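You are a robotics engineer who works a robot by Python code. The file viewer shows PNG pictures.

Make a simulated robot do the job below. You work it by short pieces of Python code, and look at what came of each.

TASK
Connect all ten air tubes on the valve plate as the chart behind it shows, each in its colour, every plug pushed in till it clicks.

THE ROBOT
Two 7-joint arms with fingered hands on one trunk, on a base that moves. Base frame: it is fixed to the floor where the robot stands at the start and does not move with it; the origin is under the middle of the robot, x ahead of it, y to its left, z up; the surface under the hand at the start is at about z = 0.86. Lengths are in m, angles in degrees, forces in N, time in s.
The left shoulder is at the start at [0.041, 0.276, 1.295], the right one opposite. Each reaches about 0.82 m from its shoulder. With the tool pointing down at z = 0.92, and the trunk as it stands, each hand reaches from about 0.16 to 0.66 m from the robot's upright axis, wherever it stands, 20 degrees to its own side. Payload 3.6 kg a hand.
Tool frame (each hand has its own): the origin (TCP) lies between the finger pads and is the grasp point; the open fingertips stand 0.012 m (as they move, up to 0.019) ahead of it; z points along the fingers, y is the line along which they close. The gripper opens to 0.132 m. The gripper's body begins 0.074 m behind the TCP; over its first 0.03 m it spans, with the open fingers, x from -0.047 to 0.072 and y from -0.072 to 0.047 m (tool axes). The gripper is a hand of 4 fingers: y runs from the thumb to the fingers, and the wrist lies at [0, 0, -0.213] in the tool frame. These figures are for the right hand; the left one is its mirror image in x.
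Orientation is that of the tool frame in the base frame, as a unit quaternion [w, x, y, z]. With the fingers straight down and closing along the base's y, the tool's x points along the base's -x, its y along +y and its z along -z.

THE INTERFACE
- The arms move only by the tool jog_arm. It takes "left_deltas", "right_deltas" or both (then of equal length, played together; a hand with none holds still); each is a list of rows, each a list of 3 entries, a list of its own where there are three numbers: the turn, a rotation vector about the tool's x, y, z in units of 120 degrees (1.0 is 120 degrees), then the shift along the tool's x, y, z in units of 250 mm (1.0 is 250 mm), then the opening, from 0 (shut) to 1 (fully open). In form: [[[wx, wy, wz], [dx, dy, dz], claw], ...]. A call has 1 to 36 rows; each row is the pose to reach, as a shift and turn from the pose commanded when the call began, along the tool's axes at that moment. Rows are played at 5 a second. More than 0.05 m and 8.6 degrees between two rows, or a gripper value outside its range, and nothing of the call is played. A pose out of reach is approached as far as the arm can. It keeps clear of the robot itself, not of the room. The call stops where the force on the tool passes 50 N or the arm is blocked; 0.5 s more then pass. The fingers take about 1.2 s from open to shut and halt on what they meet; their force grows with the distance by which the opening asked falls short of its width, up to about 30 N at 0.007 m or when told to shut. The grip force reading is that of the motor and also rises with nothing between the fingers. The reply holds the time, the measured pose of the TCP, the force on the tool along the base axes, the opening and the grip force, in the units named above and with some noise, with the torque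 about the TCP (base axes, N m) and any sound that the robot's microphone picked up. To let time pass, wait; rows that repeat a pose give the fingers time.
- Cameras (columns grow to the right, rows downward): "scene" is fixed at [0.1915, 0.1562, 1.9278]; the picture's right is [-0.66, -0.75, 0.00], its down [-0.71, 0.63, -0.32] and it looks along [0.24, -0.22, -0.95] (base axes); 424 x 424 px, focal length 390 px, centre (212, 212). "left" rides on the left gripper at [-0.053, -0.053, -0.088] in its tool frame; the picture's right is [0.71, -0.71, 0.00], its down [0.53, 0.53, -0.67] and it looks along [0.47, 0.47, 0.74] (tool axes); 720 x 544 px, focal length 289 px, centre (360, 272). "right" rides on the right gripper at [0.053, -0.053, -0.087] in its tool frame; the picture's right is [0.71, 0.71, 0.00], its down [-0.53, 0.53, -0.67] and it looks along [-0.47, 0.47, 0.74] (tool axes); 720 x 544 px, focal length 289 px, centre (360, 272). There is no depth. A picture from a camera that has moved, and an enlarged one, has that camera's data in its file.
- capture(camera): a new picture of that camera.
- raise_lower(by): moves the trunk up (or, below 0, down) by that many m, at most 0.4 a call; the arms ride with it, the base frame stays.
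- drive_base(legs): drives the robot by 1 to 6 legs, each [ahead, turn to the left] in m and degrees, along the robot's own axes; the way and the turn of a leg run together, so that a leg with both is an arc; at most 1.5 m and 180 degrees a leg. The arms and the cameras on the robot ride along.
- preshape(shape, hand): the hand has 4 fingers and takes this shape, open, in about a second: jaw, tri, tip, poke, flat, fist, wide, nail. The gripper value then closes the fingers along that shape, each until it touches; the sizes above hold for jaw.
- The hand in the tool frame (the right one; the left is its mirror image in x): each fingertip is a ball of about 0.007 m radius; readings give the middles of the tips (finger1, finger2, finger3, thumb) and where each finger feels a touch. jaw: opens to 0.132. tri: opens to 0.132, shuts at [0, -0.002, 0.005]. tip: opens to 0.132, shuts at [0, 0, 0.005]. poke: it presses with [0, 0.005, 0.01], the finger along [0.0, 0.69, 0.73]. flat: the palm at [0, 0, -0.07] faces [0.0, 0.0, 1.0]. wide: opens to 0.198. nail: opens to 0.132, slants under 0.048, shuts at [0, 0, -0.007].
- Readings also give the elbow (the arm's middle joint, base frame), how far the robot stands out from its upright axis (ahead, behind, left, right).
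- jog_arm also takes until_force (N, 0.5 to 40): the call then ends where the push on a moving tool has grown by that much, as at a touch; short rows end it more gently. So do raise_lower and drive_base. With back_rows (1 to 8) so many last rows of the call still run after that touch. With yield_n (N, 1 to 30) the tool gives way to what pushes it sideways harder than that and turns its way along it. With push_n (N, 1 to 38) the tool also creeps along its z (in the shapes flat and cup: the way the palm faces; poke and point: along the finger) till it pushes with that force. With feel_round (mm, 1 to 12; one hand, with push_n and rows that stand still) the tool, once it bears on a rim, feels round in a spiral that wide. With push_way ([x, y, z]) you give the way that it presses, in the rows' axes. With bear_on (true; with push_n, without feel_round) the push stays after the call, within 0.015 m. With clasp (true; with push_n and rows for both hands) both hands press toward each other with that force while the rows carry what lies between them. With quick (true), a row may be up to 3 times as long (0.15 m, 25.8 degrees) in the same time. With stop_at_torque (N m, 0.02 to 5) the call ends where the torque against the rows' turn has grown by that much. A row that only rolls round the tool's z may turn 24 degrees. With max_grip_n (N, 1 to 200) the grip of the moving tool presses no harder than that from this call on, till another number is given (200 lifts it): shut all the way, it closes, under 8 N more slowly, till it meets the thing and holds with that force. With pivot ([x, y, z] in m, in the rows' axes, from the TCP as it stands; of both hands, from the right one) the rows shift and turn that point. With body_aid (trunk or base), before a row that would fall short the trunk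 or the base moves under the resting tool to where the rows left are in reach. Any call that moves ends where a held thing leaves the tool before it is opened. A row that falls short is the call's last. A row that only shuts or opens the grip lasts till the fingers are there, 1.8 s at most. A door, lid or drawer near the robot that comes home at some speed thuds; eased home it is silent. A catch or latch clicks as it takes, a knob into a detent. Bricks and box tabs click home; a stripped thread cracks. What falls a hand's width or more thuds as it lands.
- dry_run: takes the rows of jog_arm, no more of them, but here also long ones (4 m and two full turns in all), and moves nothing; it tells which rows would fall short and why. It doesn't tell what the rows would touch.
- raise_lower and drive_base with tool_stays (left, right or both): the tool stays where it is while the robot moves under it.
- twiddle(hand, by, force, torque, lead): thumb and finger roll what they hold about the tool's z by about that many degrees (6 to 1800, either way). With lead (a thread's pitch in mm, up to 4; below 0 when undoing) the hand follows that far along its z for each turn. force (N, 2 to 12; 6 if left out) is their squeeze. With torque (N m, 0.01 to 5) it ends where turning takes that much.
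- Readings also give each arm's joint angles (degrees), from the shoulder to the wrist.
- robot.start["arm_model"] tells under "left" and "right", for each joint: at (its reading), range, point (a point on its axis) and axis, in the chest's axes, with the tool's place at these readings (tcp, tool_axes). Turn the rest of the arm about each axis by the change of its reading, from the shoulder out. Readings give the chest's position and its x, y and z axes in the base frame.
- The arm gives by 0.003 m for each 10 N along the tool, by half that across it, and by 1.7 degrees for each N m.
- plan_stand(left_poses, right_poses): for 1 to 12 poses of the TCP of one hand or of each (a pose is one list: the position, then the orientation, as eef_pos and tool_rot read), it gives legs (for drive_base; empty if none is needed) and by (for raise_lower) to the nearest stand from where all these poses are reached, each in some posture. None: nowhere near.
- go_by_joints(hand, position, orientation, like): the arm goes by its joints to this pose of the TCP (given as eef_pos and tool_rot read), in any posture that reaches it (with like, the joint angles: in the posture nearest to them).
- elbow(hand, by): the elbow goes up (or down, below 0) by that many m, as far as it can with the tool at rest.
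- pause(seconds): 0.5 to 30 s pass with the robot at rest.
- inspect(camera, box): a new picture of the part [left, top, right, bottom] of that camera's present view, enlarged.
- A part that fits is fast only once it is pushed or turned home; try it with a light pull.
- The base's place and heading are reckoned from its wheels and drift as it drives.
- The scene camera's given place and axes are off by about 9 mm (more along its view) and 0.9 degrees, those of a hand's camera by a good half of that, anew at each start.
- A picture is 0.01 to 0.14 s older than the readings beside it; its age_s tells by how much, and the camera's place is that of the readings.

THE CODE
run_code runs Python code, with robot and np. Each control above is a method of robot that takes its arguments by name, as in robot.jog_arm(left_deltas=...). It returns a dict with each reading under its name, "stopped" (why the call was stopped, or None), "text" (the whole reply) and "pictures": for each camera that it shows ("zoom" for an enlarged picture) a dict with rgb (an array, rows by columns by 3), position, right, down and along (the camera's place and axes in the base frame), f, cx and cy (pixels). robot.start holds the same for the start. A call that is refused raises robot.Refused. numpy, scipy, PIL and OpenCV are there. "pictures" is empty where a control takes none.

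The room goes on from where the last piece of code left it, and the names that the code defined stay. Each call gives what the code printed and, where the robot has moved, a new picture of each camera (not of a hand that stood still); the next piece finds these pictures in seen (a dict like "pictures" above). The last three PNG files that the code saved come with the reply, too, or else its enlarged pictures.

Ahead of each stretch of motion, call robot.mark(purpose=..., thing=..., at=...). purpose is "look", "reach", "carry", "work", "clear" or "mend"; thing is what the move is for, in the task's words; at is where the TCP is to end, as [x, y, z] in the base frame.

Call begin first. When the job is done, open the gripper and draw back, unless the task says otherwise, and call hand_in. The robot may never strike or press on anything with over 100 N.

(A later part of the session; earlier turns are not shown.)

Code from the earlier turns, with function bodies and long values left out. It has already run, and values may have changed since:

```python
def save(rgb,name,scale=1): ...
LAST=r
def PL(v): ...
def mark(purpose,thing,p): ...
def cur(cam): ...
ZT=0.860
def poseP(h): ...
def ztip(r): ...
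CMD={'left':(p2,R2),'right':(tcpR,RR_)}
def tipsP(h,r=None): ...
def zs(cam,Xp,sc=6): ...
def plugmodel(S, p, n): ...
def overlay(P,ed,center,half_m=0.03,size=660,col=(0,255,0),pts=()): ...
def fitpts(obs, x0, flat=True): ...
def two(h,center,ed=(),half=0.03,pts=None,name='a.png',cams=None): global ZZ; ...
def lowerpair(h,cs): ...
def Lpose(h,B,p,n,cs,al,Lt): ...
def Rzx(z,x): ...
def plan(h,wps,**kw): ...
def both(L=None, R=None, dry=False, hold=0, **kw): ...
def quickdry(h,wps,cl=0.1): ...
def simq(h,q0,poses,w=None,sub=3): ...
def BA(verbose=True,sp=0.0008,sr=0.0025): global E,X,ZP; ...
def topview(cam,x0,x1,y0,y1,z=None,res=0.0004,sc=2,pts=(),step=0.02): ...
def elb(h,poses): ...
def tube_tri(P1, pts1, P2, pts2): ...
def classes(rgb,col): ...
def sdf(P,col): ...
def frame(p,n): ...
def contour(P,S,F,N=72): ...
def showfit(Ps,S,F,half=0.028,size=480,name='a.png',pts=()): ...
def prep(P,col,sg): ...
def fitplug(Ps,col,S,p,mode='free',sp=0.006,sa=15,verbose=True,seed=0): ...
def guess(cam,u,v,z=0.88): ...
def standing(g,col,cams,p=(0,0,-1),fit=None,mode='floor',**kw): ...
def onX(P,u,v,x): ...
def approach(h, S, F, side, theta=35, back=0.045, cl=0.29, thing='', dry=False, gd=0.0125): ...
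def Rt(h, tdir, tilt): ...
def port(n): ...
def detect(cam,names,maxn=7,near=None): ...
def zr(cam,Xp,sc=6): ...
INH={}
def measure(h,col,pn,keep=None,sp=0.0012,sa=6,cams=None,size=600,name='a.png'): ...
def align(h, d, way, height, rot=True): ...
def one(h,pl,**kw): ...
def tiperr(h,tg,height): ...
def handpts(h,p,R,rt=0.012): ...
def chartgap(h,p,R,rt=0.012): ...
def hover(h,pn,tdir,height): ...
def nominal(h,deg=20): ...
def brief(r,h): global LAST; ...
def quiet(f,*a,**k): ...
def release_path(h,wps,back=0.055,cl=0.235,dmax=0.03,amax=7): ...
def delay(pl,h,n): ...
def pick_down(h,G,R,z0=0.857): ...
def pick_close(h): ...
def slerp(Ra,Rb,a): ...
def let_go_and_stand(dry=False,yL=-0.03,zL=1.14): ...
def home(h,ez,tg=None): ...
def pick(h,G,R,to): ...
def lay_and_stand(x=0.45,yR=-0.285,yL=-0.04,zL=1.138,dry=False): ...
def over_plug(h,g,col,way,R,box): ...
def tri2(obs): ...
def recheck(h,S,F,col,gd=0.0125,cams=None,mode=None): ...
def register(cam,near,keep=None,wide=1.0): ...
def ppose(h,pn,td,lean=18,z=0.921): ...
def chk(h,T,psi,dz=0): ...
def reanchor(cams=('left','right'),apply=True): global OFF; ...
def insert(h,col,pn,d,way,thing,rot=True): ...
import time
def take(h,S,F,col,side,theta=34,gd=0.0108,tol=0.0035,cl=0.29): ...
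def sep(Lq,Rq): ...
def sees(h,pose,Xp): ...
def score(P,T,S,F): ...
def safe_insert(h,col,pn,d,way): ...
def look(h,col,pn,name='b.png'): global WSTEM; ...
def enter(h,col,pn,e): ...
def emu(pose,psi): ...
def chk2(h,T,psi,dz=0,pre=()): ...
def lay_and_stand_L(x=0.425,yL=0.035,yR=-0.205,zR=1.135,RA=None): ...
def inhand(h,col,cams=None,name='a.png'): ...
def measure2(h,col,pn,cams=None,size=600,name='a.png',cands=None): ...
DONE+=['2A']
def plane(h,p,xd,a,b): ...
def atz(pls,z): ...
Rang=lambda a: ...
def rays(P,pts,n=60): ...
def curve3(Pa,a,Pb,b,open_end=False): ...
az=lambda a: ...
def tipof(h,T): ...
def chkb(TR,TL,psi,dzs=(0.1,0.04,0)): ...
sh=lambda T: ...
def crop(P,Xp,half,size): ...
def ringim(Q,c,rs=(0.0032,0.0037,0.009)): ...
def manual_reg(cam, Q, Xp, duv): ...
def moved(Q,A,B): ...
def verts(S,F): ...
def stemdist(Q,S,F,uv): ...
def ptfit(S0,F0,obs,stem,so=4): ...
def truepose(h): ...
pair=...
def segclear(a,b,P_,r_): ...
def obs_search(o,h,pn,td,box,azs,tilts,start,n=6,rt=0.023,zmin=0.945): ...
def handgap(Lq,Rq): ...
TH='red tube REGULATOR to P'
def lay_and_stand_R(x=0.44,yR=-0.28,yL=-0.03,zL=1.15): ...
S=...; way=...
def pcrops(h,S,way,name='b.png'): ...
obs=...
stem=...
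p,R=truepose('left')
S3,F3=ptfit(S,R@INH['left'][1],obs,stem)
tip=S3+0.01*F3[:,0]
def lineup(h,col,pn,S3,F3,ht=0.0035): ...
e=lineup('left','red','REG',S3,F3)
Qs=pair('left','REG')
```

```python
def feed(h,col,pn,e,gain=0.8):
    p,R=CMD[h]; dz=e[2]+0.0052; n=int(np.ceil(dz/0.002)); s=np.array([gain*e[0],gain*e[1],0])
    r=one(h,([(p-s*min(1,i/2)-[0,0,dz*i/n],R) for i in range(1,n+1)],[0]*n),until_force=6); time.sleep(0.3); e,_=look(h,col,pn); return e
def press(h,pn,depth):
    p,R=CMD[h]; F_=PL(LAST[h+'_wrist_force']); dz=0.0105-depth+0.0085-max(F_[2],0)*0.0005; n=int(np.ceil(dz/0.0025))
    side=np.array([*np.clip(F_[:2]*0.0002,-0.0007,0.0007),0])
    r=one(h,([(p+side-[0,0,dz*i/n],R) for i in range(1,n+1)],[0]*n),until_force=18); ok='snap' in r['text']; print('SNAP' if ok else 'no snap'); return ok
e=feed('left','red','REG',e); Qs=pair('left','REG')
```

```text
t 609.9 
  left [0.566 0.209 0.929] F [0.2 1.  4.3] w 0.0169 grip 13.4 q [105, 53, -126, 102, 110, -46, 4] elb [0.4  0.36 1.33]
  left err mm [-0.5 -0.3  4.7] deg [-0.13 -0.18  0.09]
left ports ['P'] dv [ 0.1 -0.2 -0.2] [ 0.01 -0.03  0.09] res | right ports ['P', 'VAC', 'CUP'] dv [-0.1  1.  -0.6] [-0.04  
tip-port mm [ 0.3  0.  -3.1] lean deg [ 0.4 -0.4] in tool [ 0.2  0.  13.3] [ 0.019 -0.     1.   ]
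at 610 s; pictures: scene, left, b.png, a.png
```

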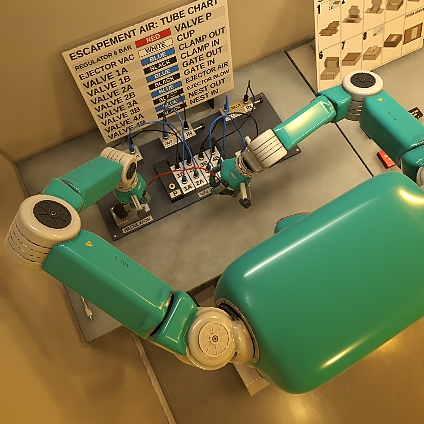

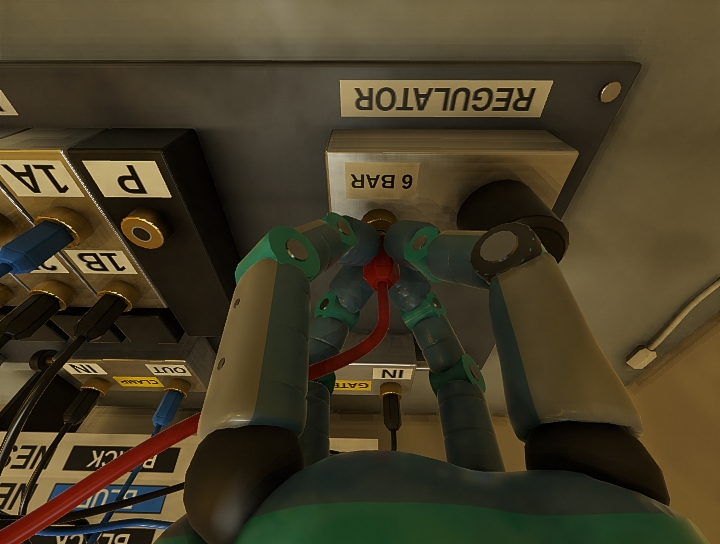

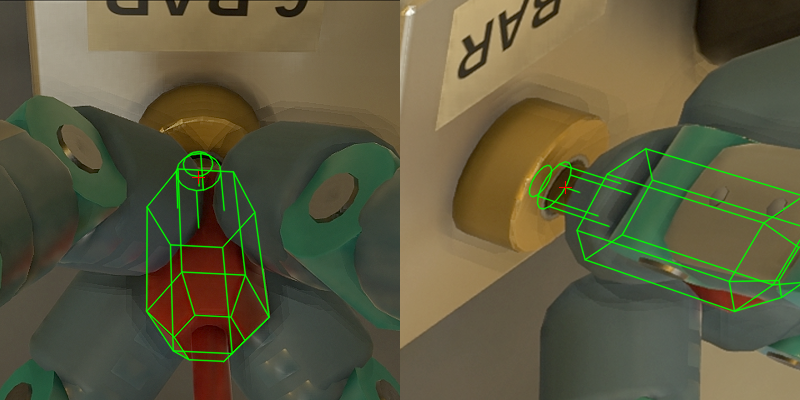

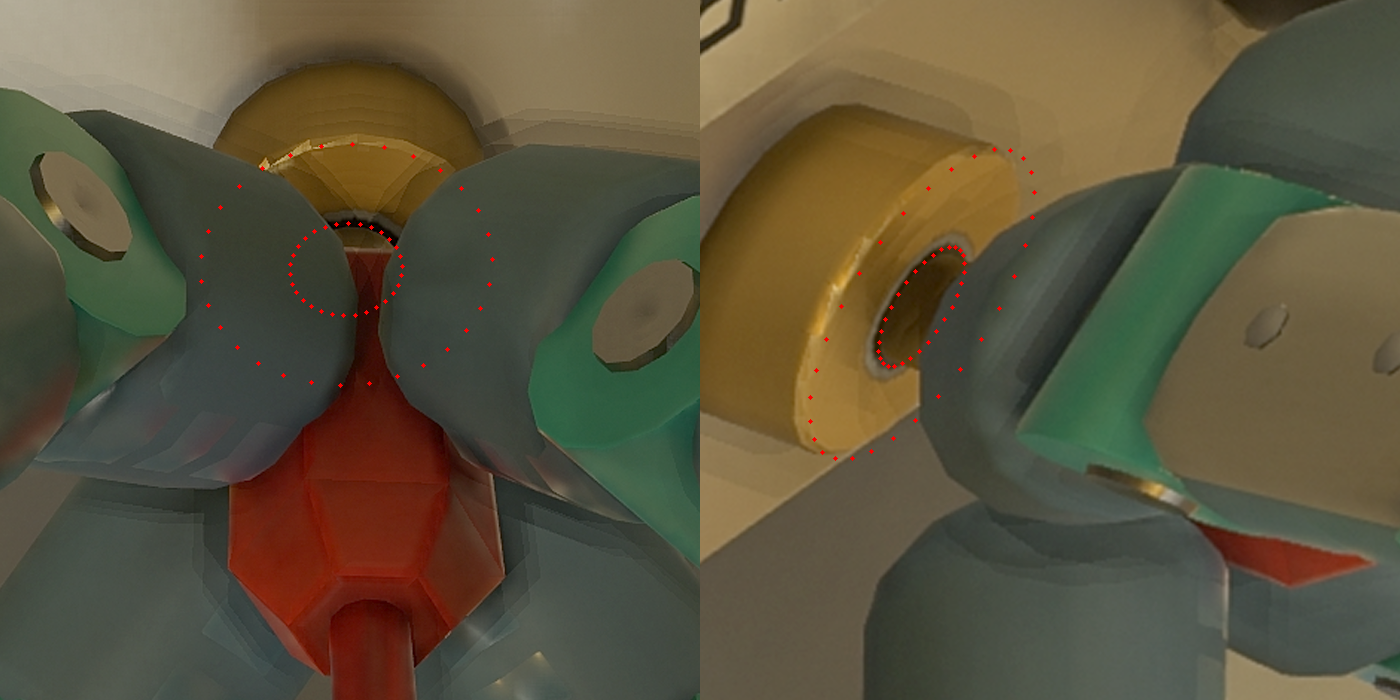

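```python
ok=press('left','REG',0.0031); Qs=pair('left','REG',size=550)
```

```text
t 611.6  heard: snap
  left [0.566 0.209 0.92 ] F [-3.3  2.2 14.9] w 0.0177 grip 12.7 q [104, 52, -126, 101, 110, -45, 4] elb [0.41 0.36 1.33]
  left err mm [ 0.3 -1.8  9.6] deg [-0.13 -0.25 -0.01]
SNAP
at 612 s; pictures: scene, left, a.png
```

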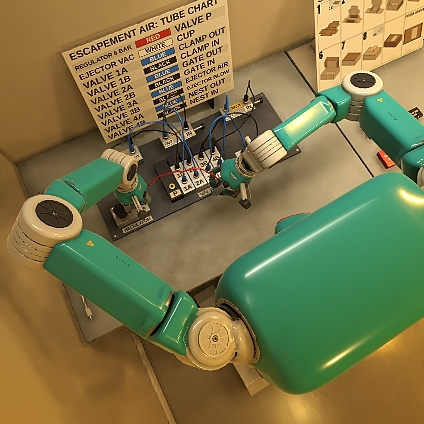

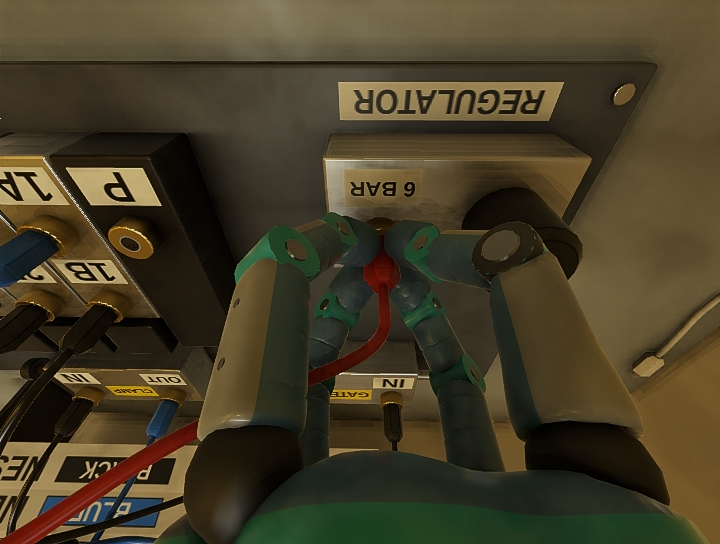

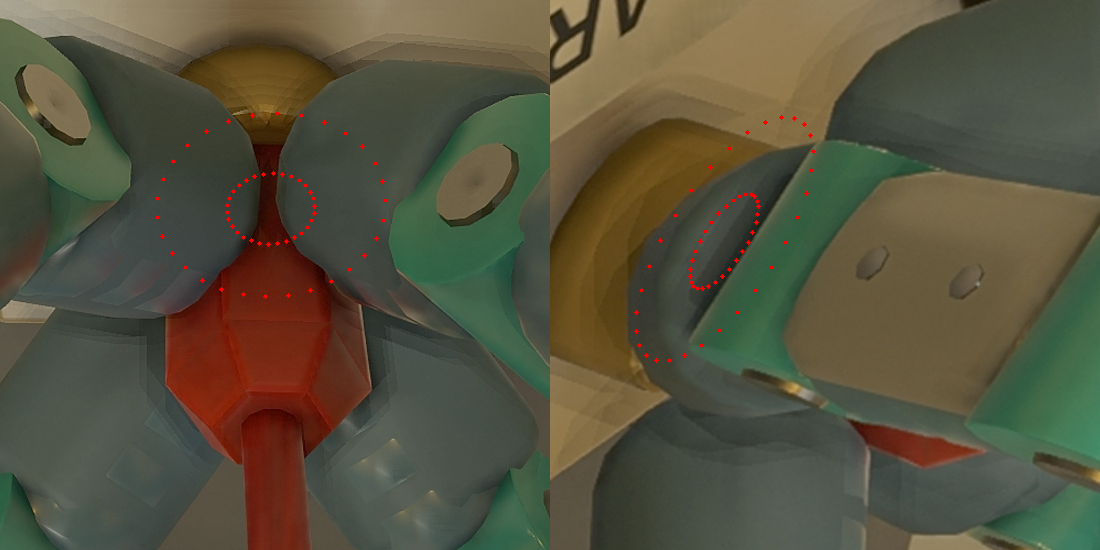

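```python
DONE.append('REG')
inhand('right','red',('right',),name='b.png'); print(np.degrees(np.arccos(INH['right'][1][2,0])))
st=[(np.array([0.57,0.215,1.0]),CMD['left'][1],0.235)]
res=obs_search('left','right','P',az(85),(0.575,0.675,0.225,0.35,0.965,1.04),(-130,-115,-100,-85),(10,20,30),st,zmin=0.95)
```

```text
59.0 [-2.1 -1.5 14.7] [-0.21 -0.11  0.97]
62.0 [-2.2 -2.  14.9] [-0.21 -0.15  0.97]
62.0 [-2.2 -2.6 14.9] [-0.21 -0.19  0.96]
59.0 [-2.2 -2.8 14.9] [-0.21 -0.2   0.96]
15.100446314004106
401
[   0.789    0.65     0.225    0.965 -115.      10.      67.59     0.005    0.079] [ 84. 140.] elbow [0.42 0.36 1.29] [  95.   50. -111.   72.  126.  -64.  -47.]
[   0.766    0.625    0.225    0.99  -115.      30.      66.254    0.005    0.074] [238. 146.] elbow [0.4  0.39 1.27] [  89.   55. -103.   66.  142.  -74.  -60.]
[   0.746    0.65     0.25     0.99  -100.      20.      65.878    0.005    0.101] [129.  48.] elbow [0.4  0.39 1.29] [  93.   56. -108.   70.  136.  -65.  -43.]
[   0.734    0.65     0.25     0.99  -115.      30.      71.931    0.006    0.108] [201. 121.] elbow [0.42 0.37 1.25] [  87.   50. -102.   53.  143.  -81.  -66.]
[   0.733    0.625    0.25     0.99  -115.      20.      65.999    0.005    0.093] [179. 165.] elbow [0.4  0.4  1.29] [  93.   57. -108.   73.  134.  -69.  -55.]
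[   0.726    0.625    0.225    0.99  -115.      20.      63.167    0.004    0.07 ] [199. 154.] elbow [0.4  0.39 1.29] [  94.   56. -107.   74.  134.  -68.  -52.]
at 612 s; pictures: b.png
```

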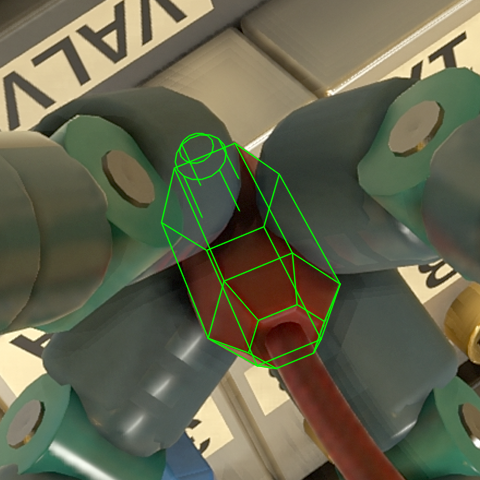

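```python
pl_,Rl_=poseP('left'); CMD['right']=poseP('right')
TLo=(np.array([0.65,0.25,0.992]),Rt('left',az(-112),25))
Lq=release_path('left',[(np.array([0.60,0.232,1.005]),slerp(Rl_,TLo[1],0.4),0.235),(*TLo,0.235)],back=0.062,dmax=0.024,amax=6)
TR=hover('right','P',az(85),0.03)
Rq=delay(plan('right',[(np.array([0.49,0.07,0.99]),Rt('right',az(75),24),0),(np.array([0.535,0.108,0.985]),TR[1],0),(*TR,0)],dmax=0.02,amax=5),'right',6)
g=handgap(Lq,Rq); o=elb('left',Lq[0]); elb('right',Rq[0]); print(sees('left',TLo,port('P')+[0,0,0.015]))
rr=both(L=Lq,R=Rq,dry=True)
if 'every row' in rr['text'] and max(a[1][1] for a in o)<0.41 and g>0.025:
    mark('carry',TH,TR[0]); r=both(L=Lq,R=Rq,hold=1); time.sleep(0.7); CMD['left']=poseP('left')
    WSTEM=1; d,way,S=measure2('right','red','P'); Qs=pcrops('right',S,way)
```

```text
hand gap 0.105 at row 14 of 17
left elbow min [0.379 0.36  1.269] max [0.411 0.398 1.359] q end [  90.   53. -104.   60.  139.  -75.  -59.] q6 range -75.0 -45.0 q2min 52.0
right elbow min [ 0.472 -0.385  1.127] max [ 0.489 -0.226  1.18 ] q end [ 83.   2. -67.  61.  81. -77.  36.] q6 range -78.0 -72.0 q2min 2.0
(array([176., 110.]), array([0.595, 0.312, 1.071]))
17 rows; every row is in reach
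left fingertips at the last pose, as now bent (base frame): [[0.683, 0.065, 0.996], [0.695, 0.056, 0.996], [0.703, 0.066, 0.99], [0.691, 0.075, 0.989]]
right fingertips at the last pose, as now bent (base frame): [[0.566, -0.045, 0.964], [0.58, -0.05, 0.964], [0.574, -0.063, 0.96], [0.559, -0.059, 0.959]]
t 616.3 
  left [0.652 0.251 0.996] F [-0.9  1.  -0.5] w 0.0301 grip 0.1 q [89, 53, -102, 60, 138, -76, -59] elb [0.41 0.38 1.27]
  right [0.564 0.1   0.966] F [-0.1 -1.3  0.3] w 0.0169 grip 12.6 q [83, 2, -67, 61, 81, -77, 36] elb [ 0.47 -0.23  1.17]
  left err mm [ 1.9 -0.6  3.9] deg [-0.24 -0.08 -0.14]
  right err mm [ 0.1  0.1 -0.1] deg [-0.05  0.03 -0.15]
right ports ['P'] dv [-0.3  0.7  0.1] [-0.06 -0.02 -0.01] res 0.01
left ports ['P'] dv [ 0.3 -1.1 -0.3] [0.12 0.01 0.06] res 0.02
124.0 [ 0.2 -0.  31.1] [-0.1  1.4]
123.0 [-0.  -0.1 31.1] [-0.7  1.2]
121.0 [ 0.  -0.1 31.1] [-0.6  1.4]
116.0 [ 0.2 -0.  31. ] [-0.2  1.5]
tip-port mm [ 0.2 -0.  31.1] lean deg [-0.1  1.4] in tool [-1.5 -2.2 14.1] [-0.19  -0.138  0.972]
at 616 s; pictures: scene, right, left, a.png, b.png
```

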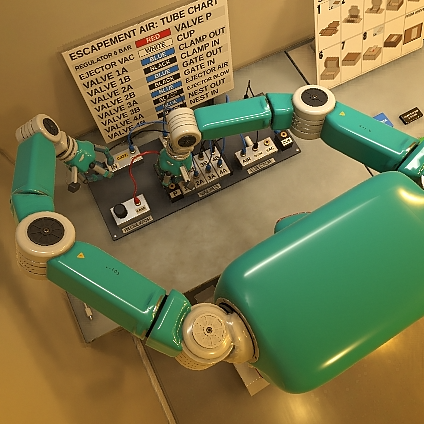

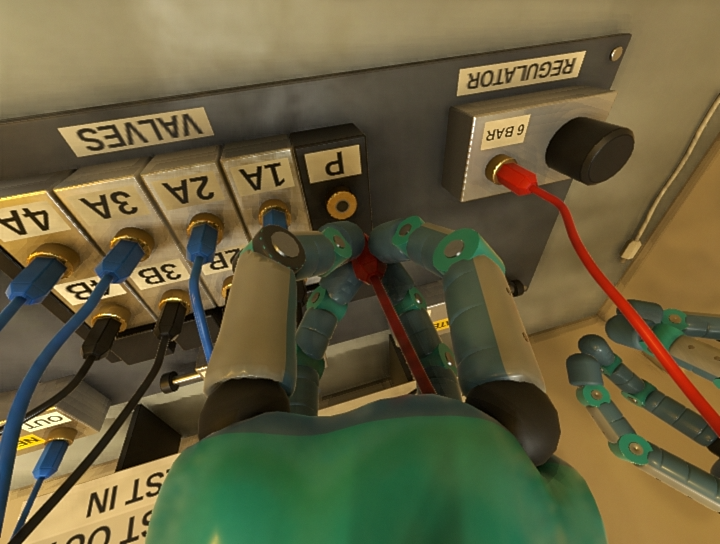

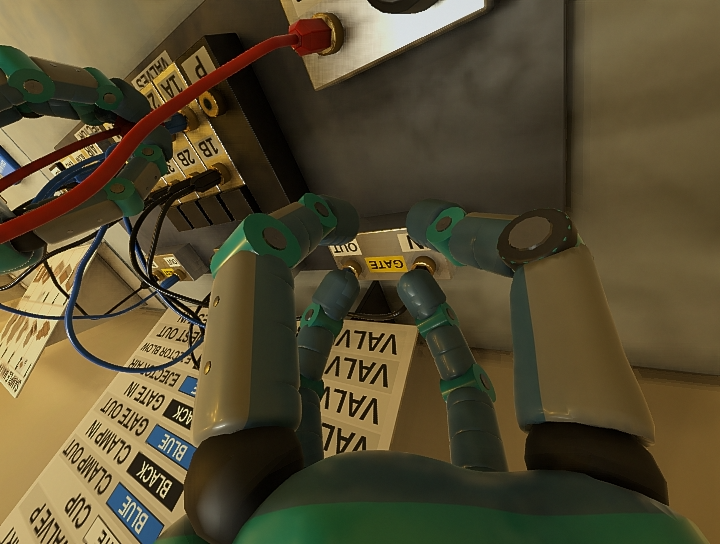

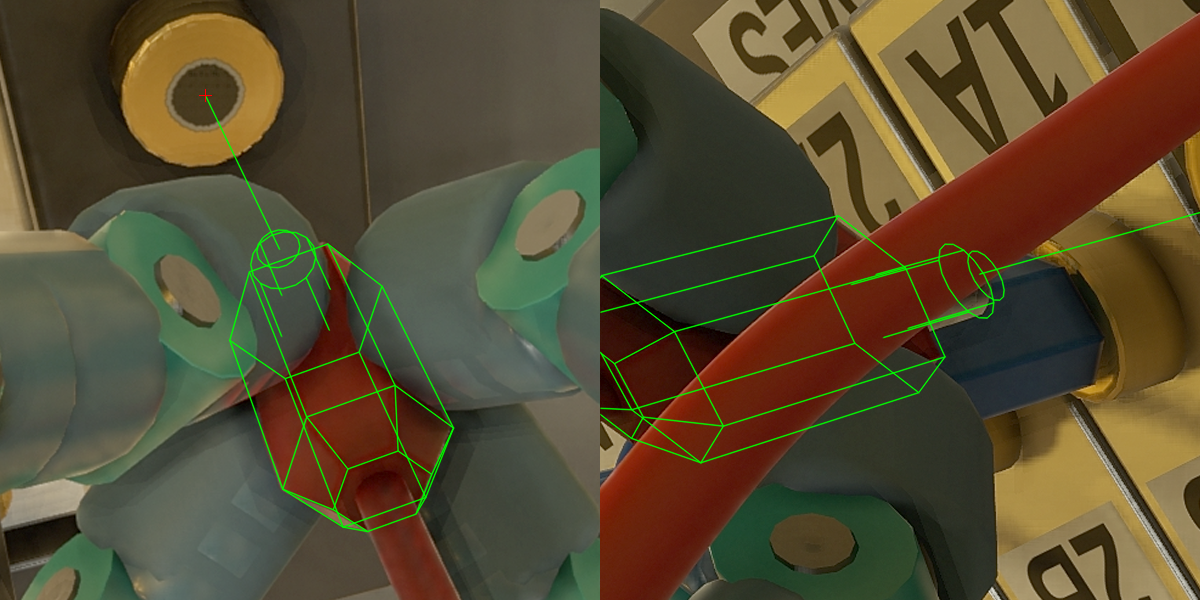

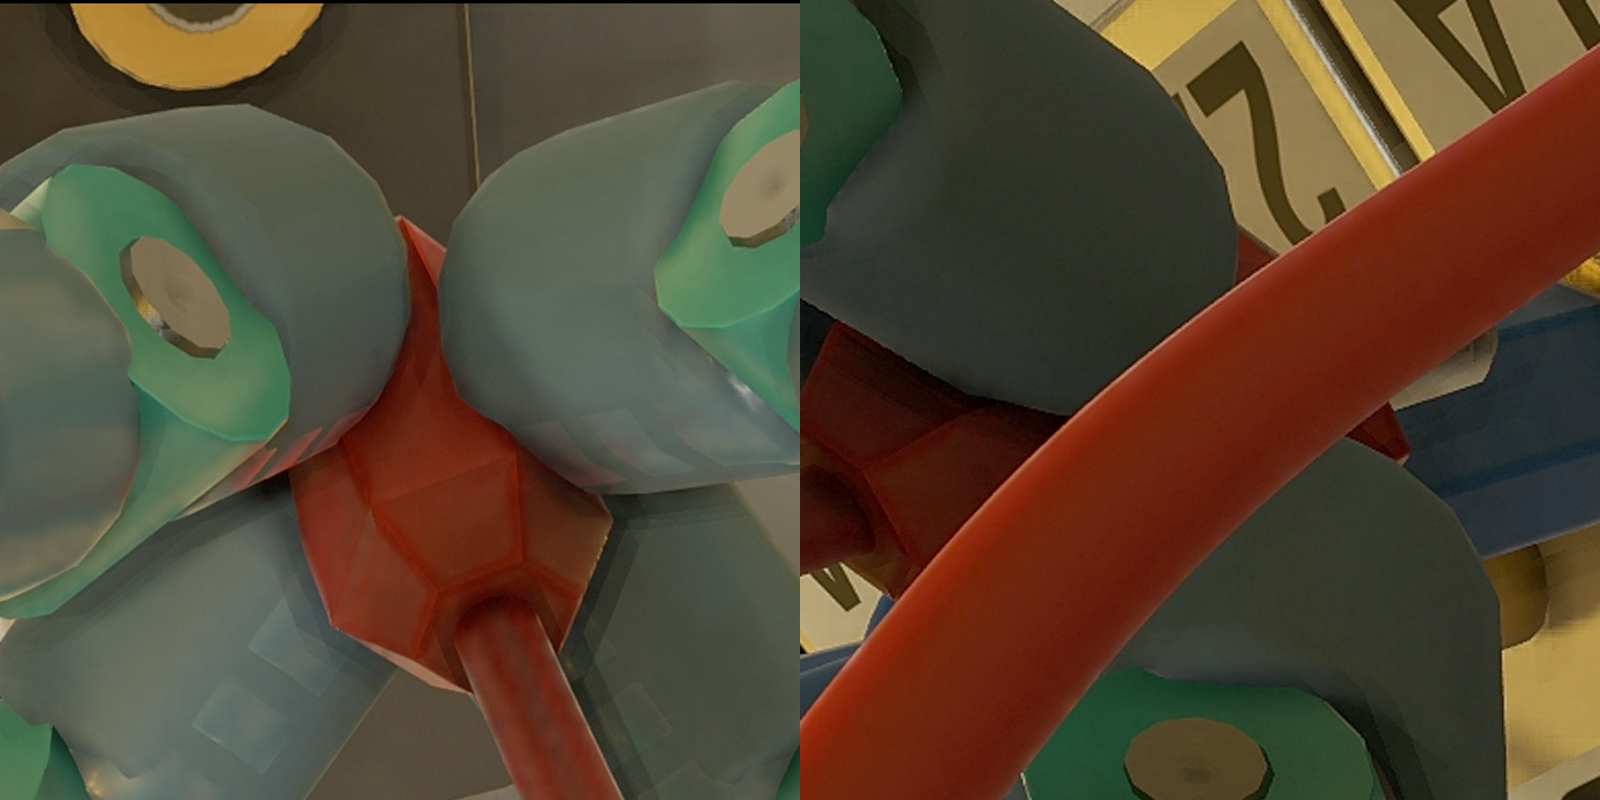

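```python
obs=[(Qs[0],[('A',(400,215)),('B',(370,502)),('B',(517,455)),('B',(612,518)),('B',(332,623)),('C',(438,592)),('C',(522,560)),('C',(420,652))]),
     (Qs[1],[('A',(610,455)),('B',(178,408)),('C',(62,468))])]
stem=[[],[(599,408),(685,380),(697,350)]]
p,R=truepose('right'); S3,F3=ptfit(S,R@INH['right'][1],obs,stem); tip=S3+0.01*F3[:,0]; print('tip-port',((tip-port('P'))*1000).round(1),'lean',np.degrees(F3[:2,0]).round(1),((S3-p)@R*1000).round(1))
save(np.hstack([overlay(Q,plugmodel(S3,F3[:,0],F3[:,2]),S3-0.006*F3[:,0],0.02,500) for Q in Qs]),'c.png')
if np.linalg.norm(S3-S)<0.002:
    e=lineup('right','red','P',S3,F3); Qs=pair('right','P')
```

```text
res [  1  -1  -3  -1   2   1   1  -4   0   3  -2   0   3  -2   2   0  -4   5  -1   1   1  -3 -12   4   2  -3   1  -2   3]
tip-port [-0.2 -0.9 31. ] lean [-0.8  0. ] [-1.8 -2.9 14. ]
every row is in reach 0.1594
right elbow min [ 0.463 -0.228  1.147] max [ 0.471 -0.224  1.171] q end [ 79.  -1. -71.  57.  78. -72.  34.] q6 range -76.0 -72.0 q2min -1.0
t 618.2 
  right [0.563 0.102 0.938] F [1.  0.4 0.1] w 0.0169 grip 13.3 q [81, 0, -69, 60, 78, -74, 36] elb [ 0.47 -0.23  1.16]
  right err mm [-0.6  1.1  1.3] deg [-0.08 -0.17  0.06]
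right ports [] dv [-0.3  0.7  0.1] [-0.06 -0.02 -0.01] res N | left ports ['P'] dv [ 0.2 -1.1 -0.4] [ 0.12 -0.    0.05] res
tip-port mm [-0.5  1.6  4.8] lean deg [0.4 0.7] in tool [-1.5 -2.6 14.2] [-0.193 -0.151  0.97 ]
at 618 s; pictures: scene, right, c.png, b.png, a.png
```

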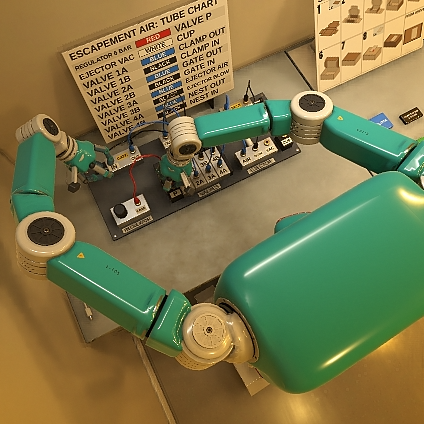

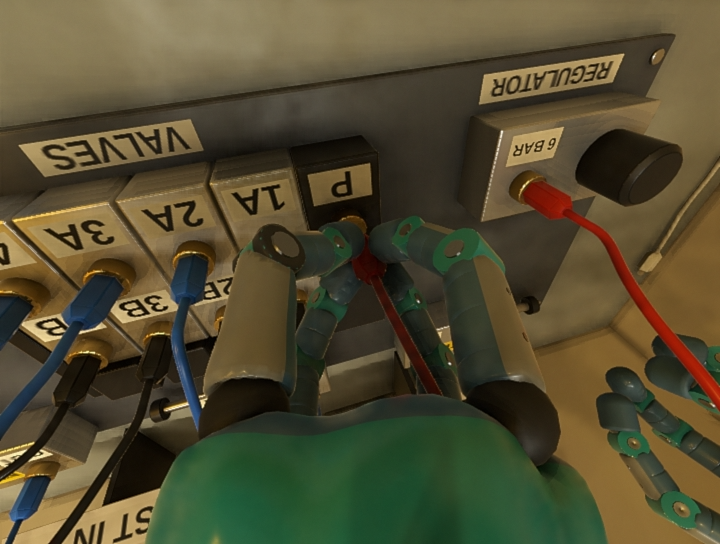

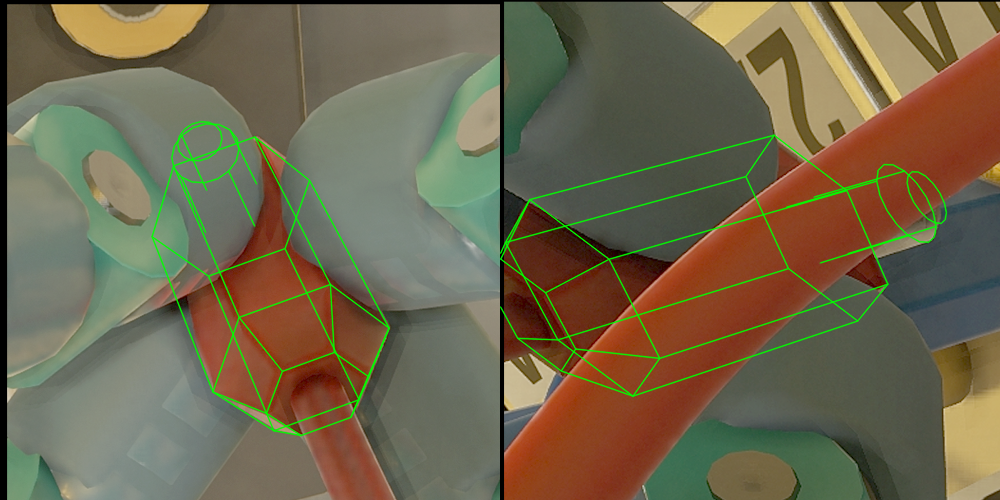

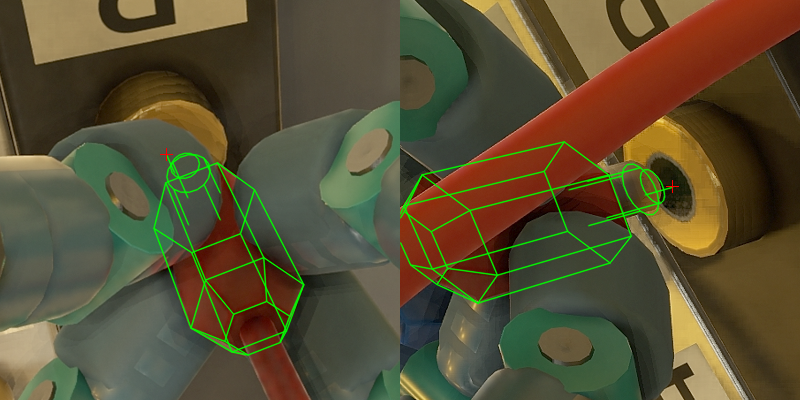

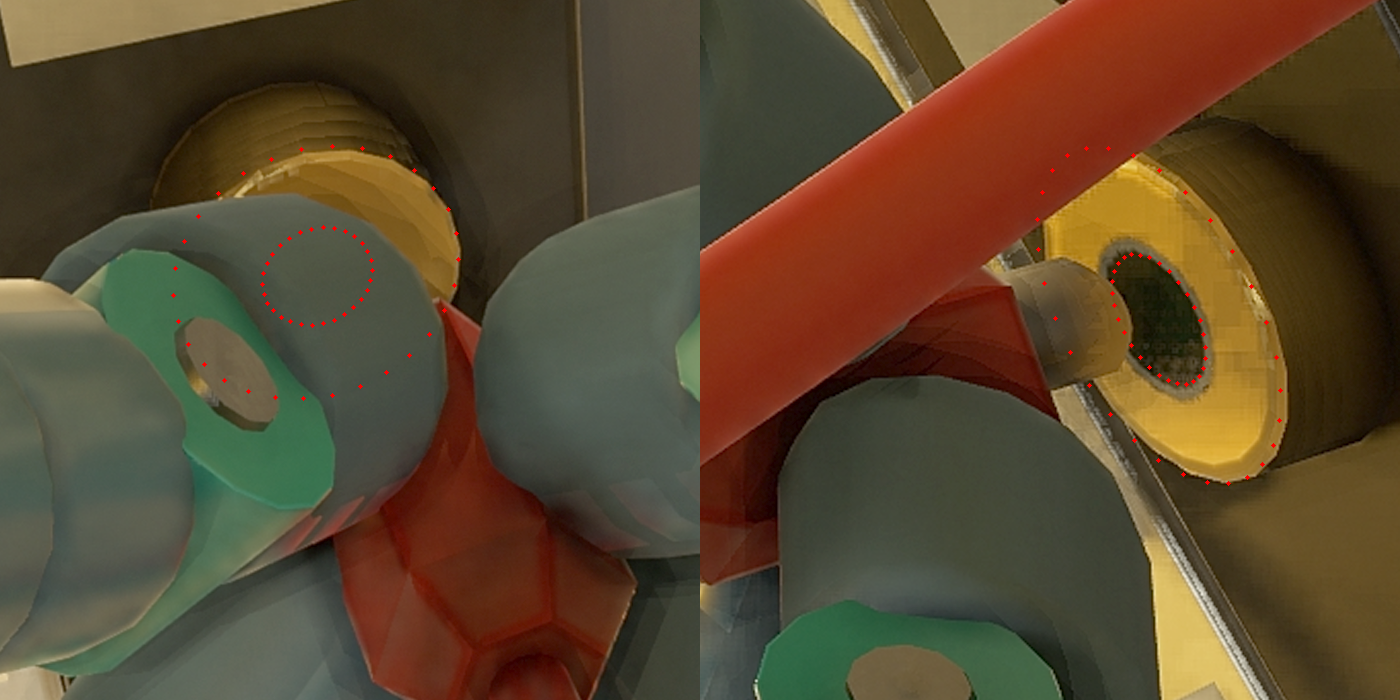

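```python
obs=[(Qs[0],[('A',(438,298)),('B',(410,572)),('B',(636,590)),('C',(472,652)),('C',(552,620))]),(Qs[1],[('A',(313,287))])]
stem=[[],[(320,269),(355,258),(395,265),(425,305),(433,340),(420,368),(357,389)]]
p,R=truepose('right'); S3,F3=ptfit(p+R@INH['right'][0],R@INH['right'][1],obs,stem); e2=S3+0.01*F3[:,0]-port('P'); print((e2*1000).round(1),np.degrees(F3[:2,0]).round(1))
if np.linalg.norm(e2-e)<0.0015:
    INH['right']=((S3-p)@R,R.T@F3); e=feed('right','red','P',0.7*e2+0.3*e,gain=0.85); Qs=pair('right','P')
```

```text
res [ 0  3  1 -2 -1 -1  0 -3  1  0 -1  4  1 -3 -1  2  3  1 -5  2  1  0  3]
[-0.8  1.6  4.7] [-0.4  0.8]
t 619.7 
  right [0.564 0.099 0.929] F [-0.3  1.   5.7] w 0.0162 grip 12.4 q [80, 1, -70, 60, 78, -73, 36] elb [ 0.47 -0.23  1.15]
  right err mm [0.1 0.9 2.7] deg [ 0.27 -0.35  0.15]
right ports [] dv [-0.3  0.7  0.1] [-0.06 -0.02 -0.01] res N | left ports [] dv [ 0.2 -1.1 -0.4] [ 0.12 -0.    0.05] res No
tip-port mm [ 0.3  0.3 -3.6] lean deg [-1.   2.3] in tool [-1.3 -2.9 14. ] [-0.158 -0.159  0.974]
at 620 s; pictures: scene, right, b.png, a.png
```

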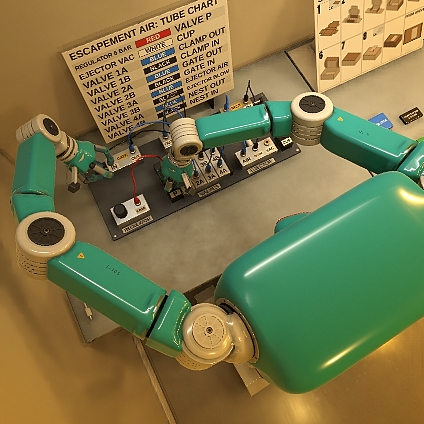

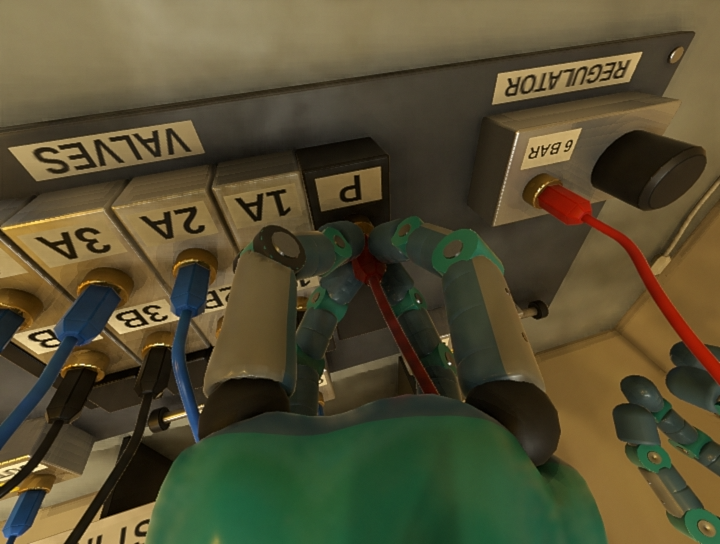

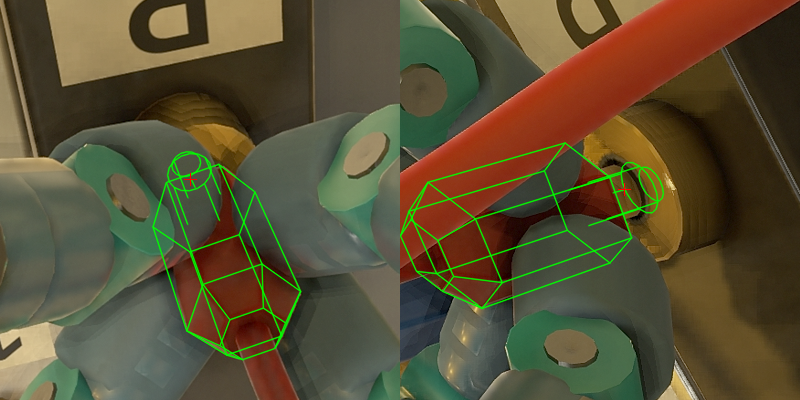

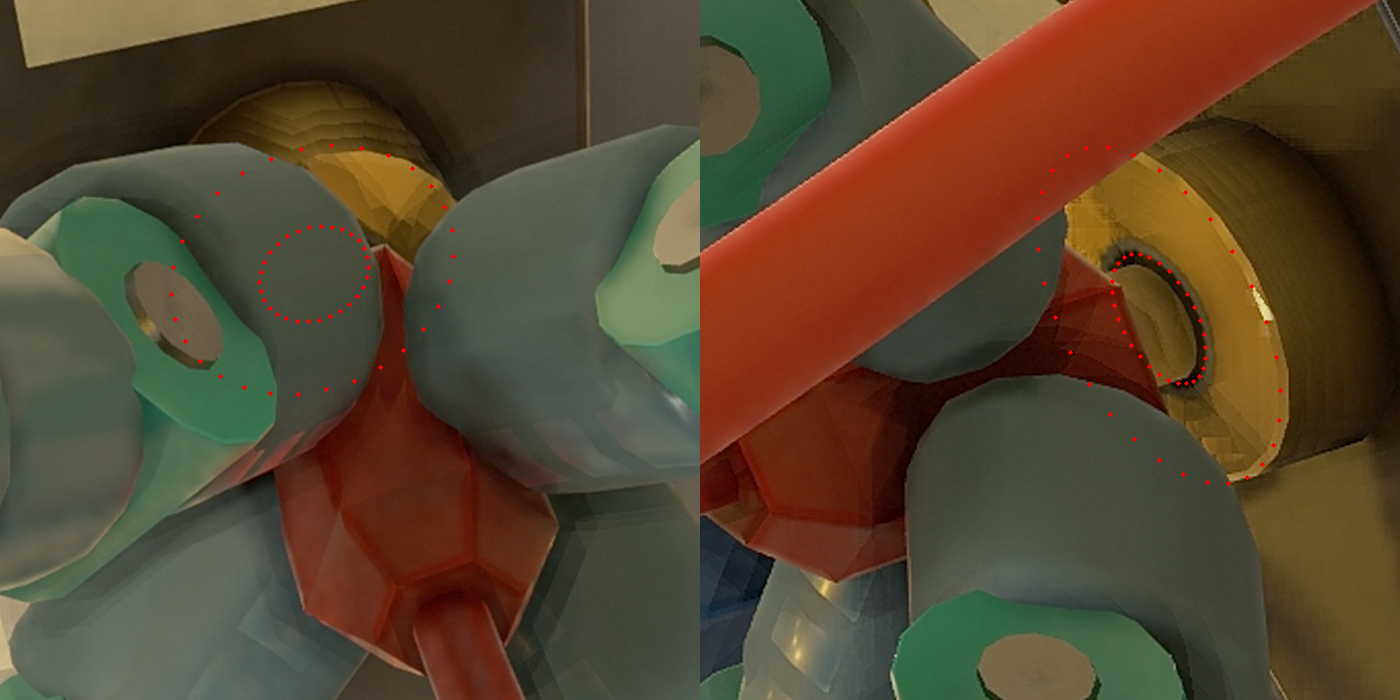

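```python
ok=press('right','P',0.0036); Qs=pair('right','P',size=550)
```

```text
t 621.2  heard: snap
  right [0.564 0.102 0.923] F [-3.3 -1.6 14.8] w 0.0164 grip 13.1 q [80, 0, -70, 58, 77, -73, 35] elb [ 0.47 -0.23  1.15]
  right err mm [0.3 1.2 7.9] deg [ 0.17 -0.36  0.12]
SNAP
at 621 s; pictures: scene, right, a.png
```

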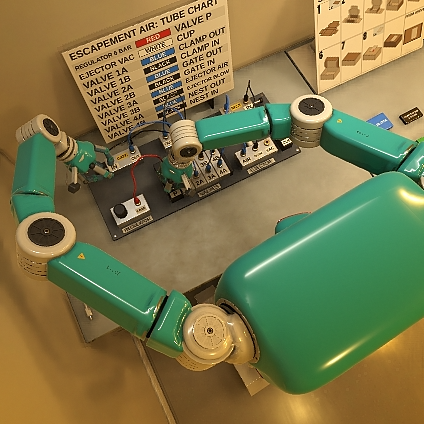

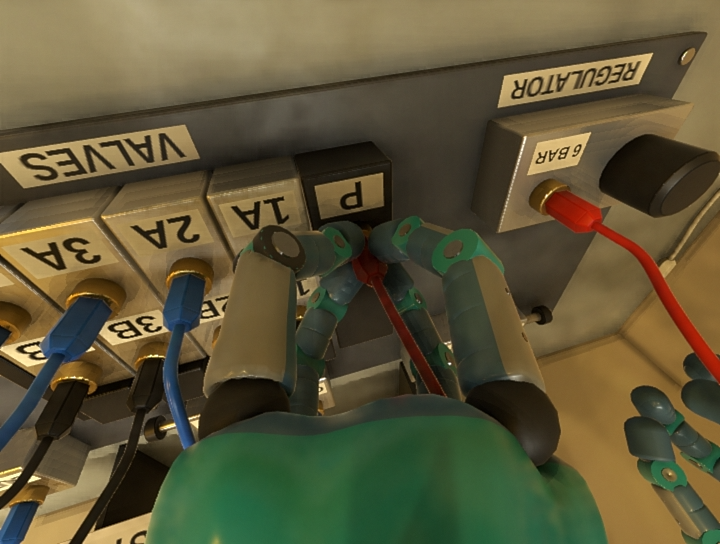

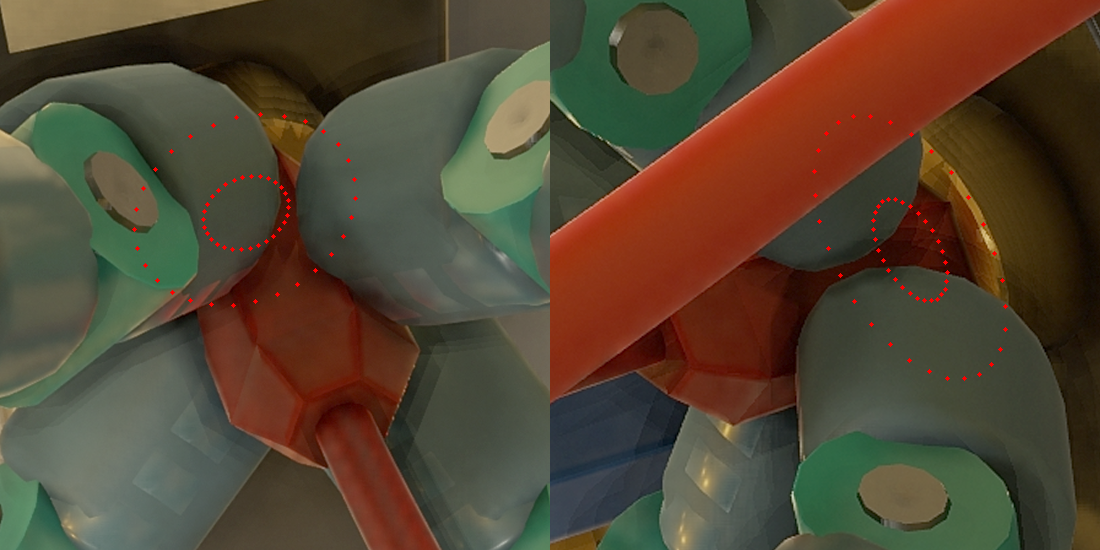

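```python
DONE.append('P')
a=topview('scene',0.26,0.90,0.24,0.56,z=ZT,res=0.0006,sc=4,step=0.04); b=topview('right',0.26,0.90,0.24,0.56,z=ZT,res=0.0006,sc=3,step=0.04); c=topview('left',0.26,0.90,0.24,0.56,z=ZT,res=0.0006,sc=2,step=0.04)
save(np.hstack([a,b,c]),'a.png')
print(robot.start['arm_model']['left'].keys())
```

```text
dict_keys(['at', 'range', 'point', 'axis', 'slides', 'tcp', 'tool_axes'])
at 621 s; pictures: a.png
```

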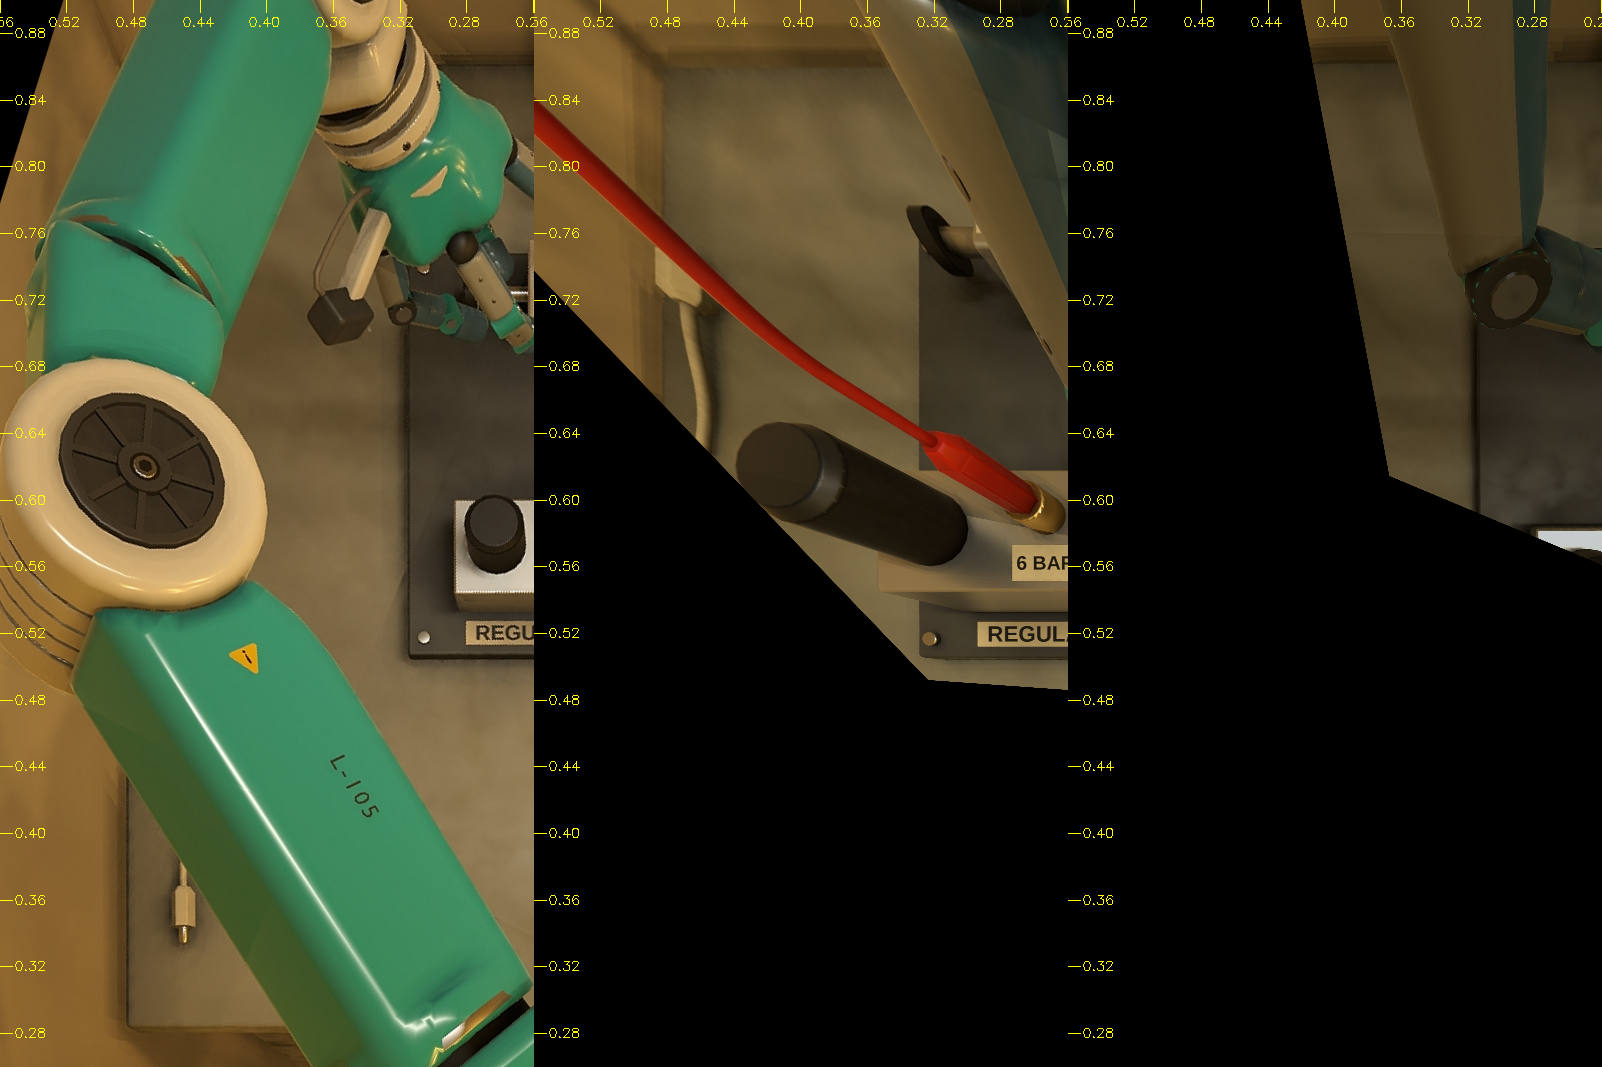

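```python
TH='white tube VAC to CUP'; mark('reach',TH,[0.715,0.462,0.875])
r=robot.preshape(shape='poke',hand='left'); brief(r,'left'); print(r['left_fingertips'],r['left_width']); time.sleep(0.5)
pL,RL_=poseP('left'); c=pL-0.05*RL_[:,2]
def axesim(P,half,size):
    ed=[(pL,pL+0.05*RL_[:,0]),(pL,pL+0.08*RL_[:,1]),(pL,pL-0.1*RL_[:,2])]
    return overlay(P,ed,c,half,size,pts=tipsP('left'))
save(np.hstack([axesim(zs('scene',c,4),0.13,700),axesim(zs('right',c,2),0.13,700)]),'a.png'); save(cur('left')['rgb'],'b.png')
```

```text
t 622.8 
  left [0.651 0.25  0.995] F [-0.  -0.3 -0.1] w 0.0001 grip 0.0 q [89, 54, -102, 60, 138, -76, -59] elb [0.41 0.38 1.27]
[[-0.0167, 0.0004, -0.0236], [-0.0002, 0.0185, -0.0237], [0.0176, -0.0003, -0.0244], [-0.0008, 0.0018, 0.0045]] 0.0001
at 623 s; pictures: scene, left, a.png, b.png
```

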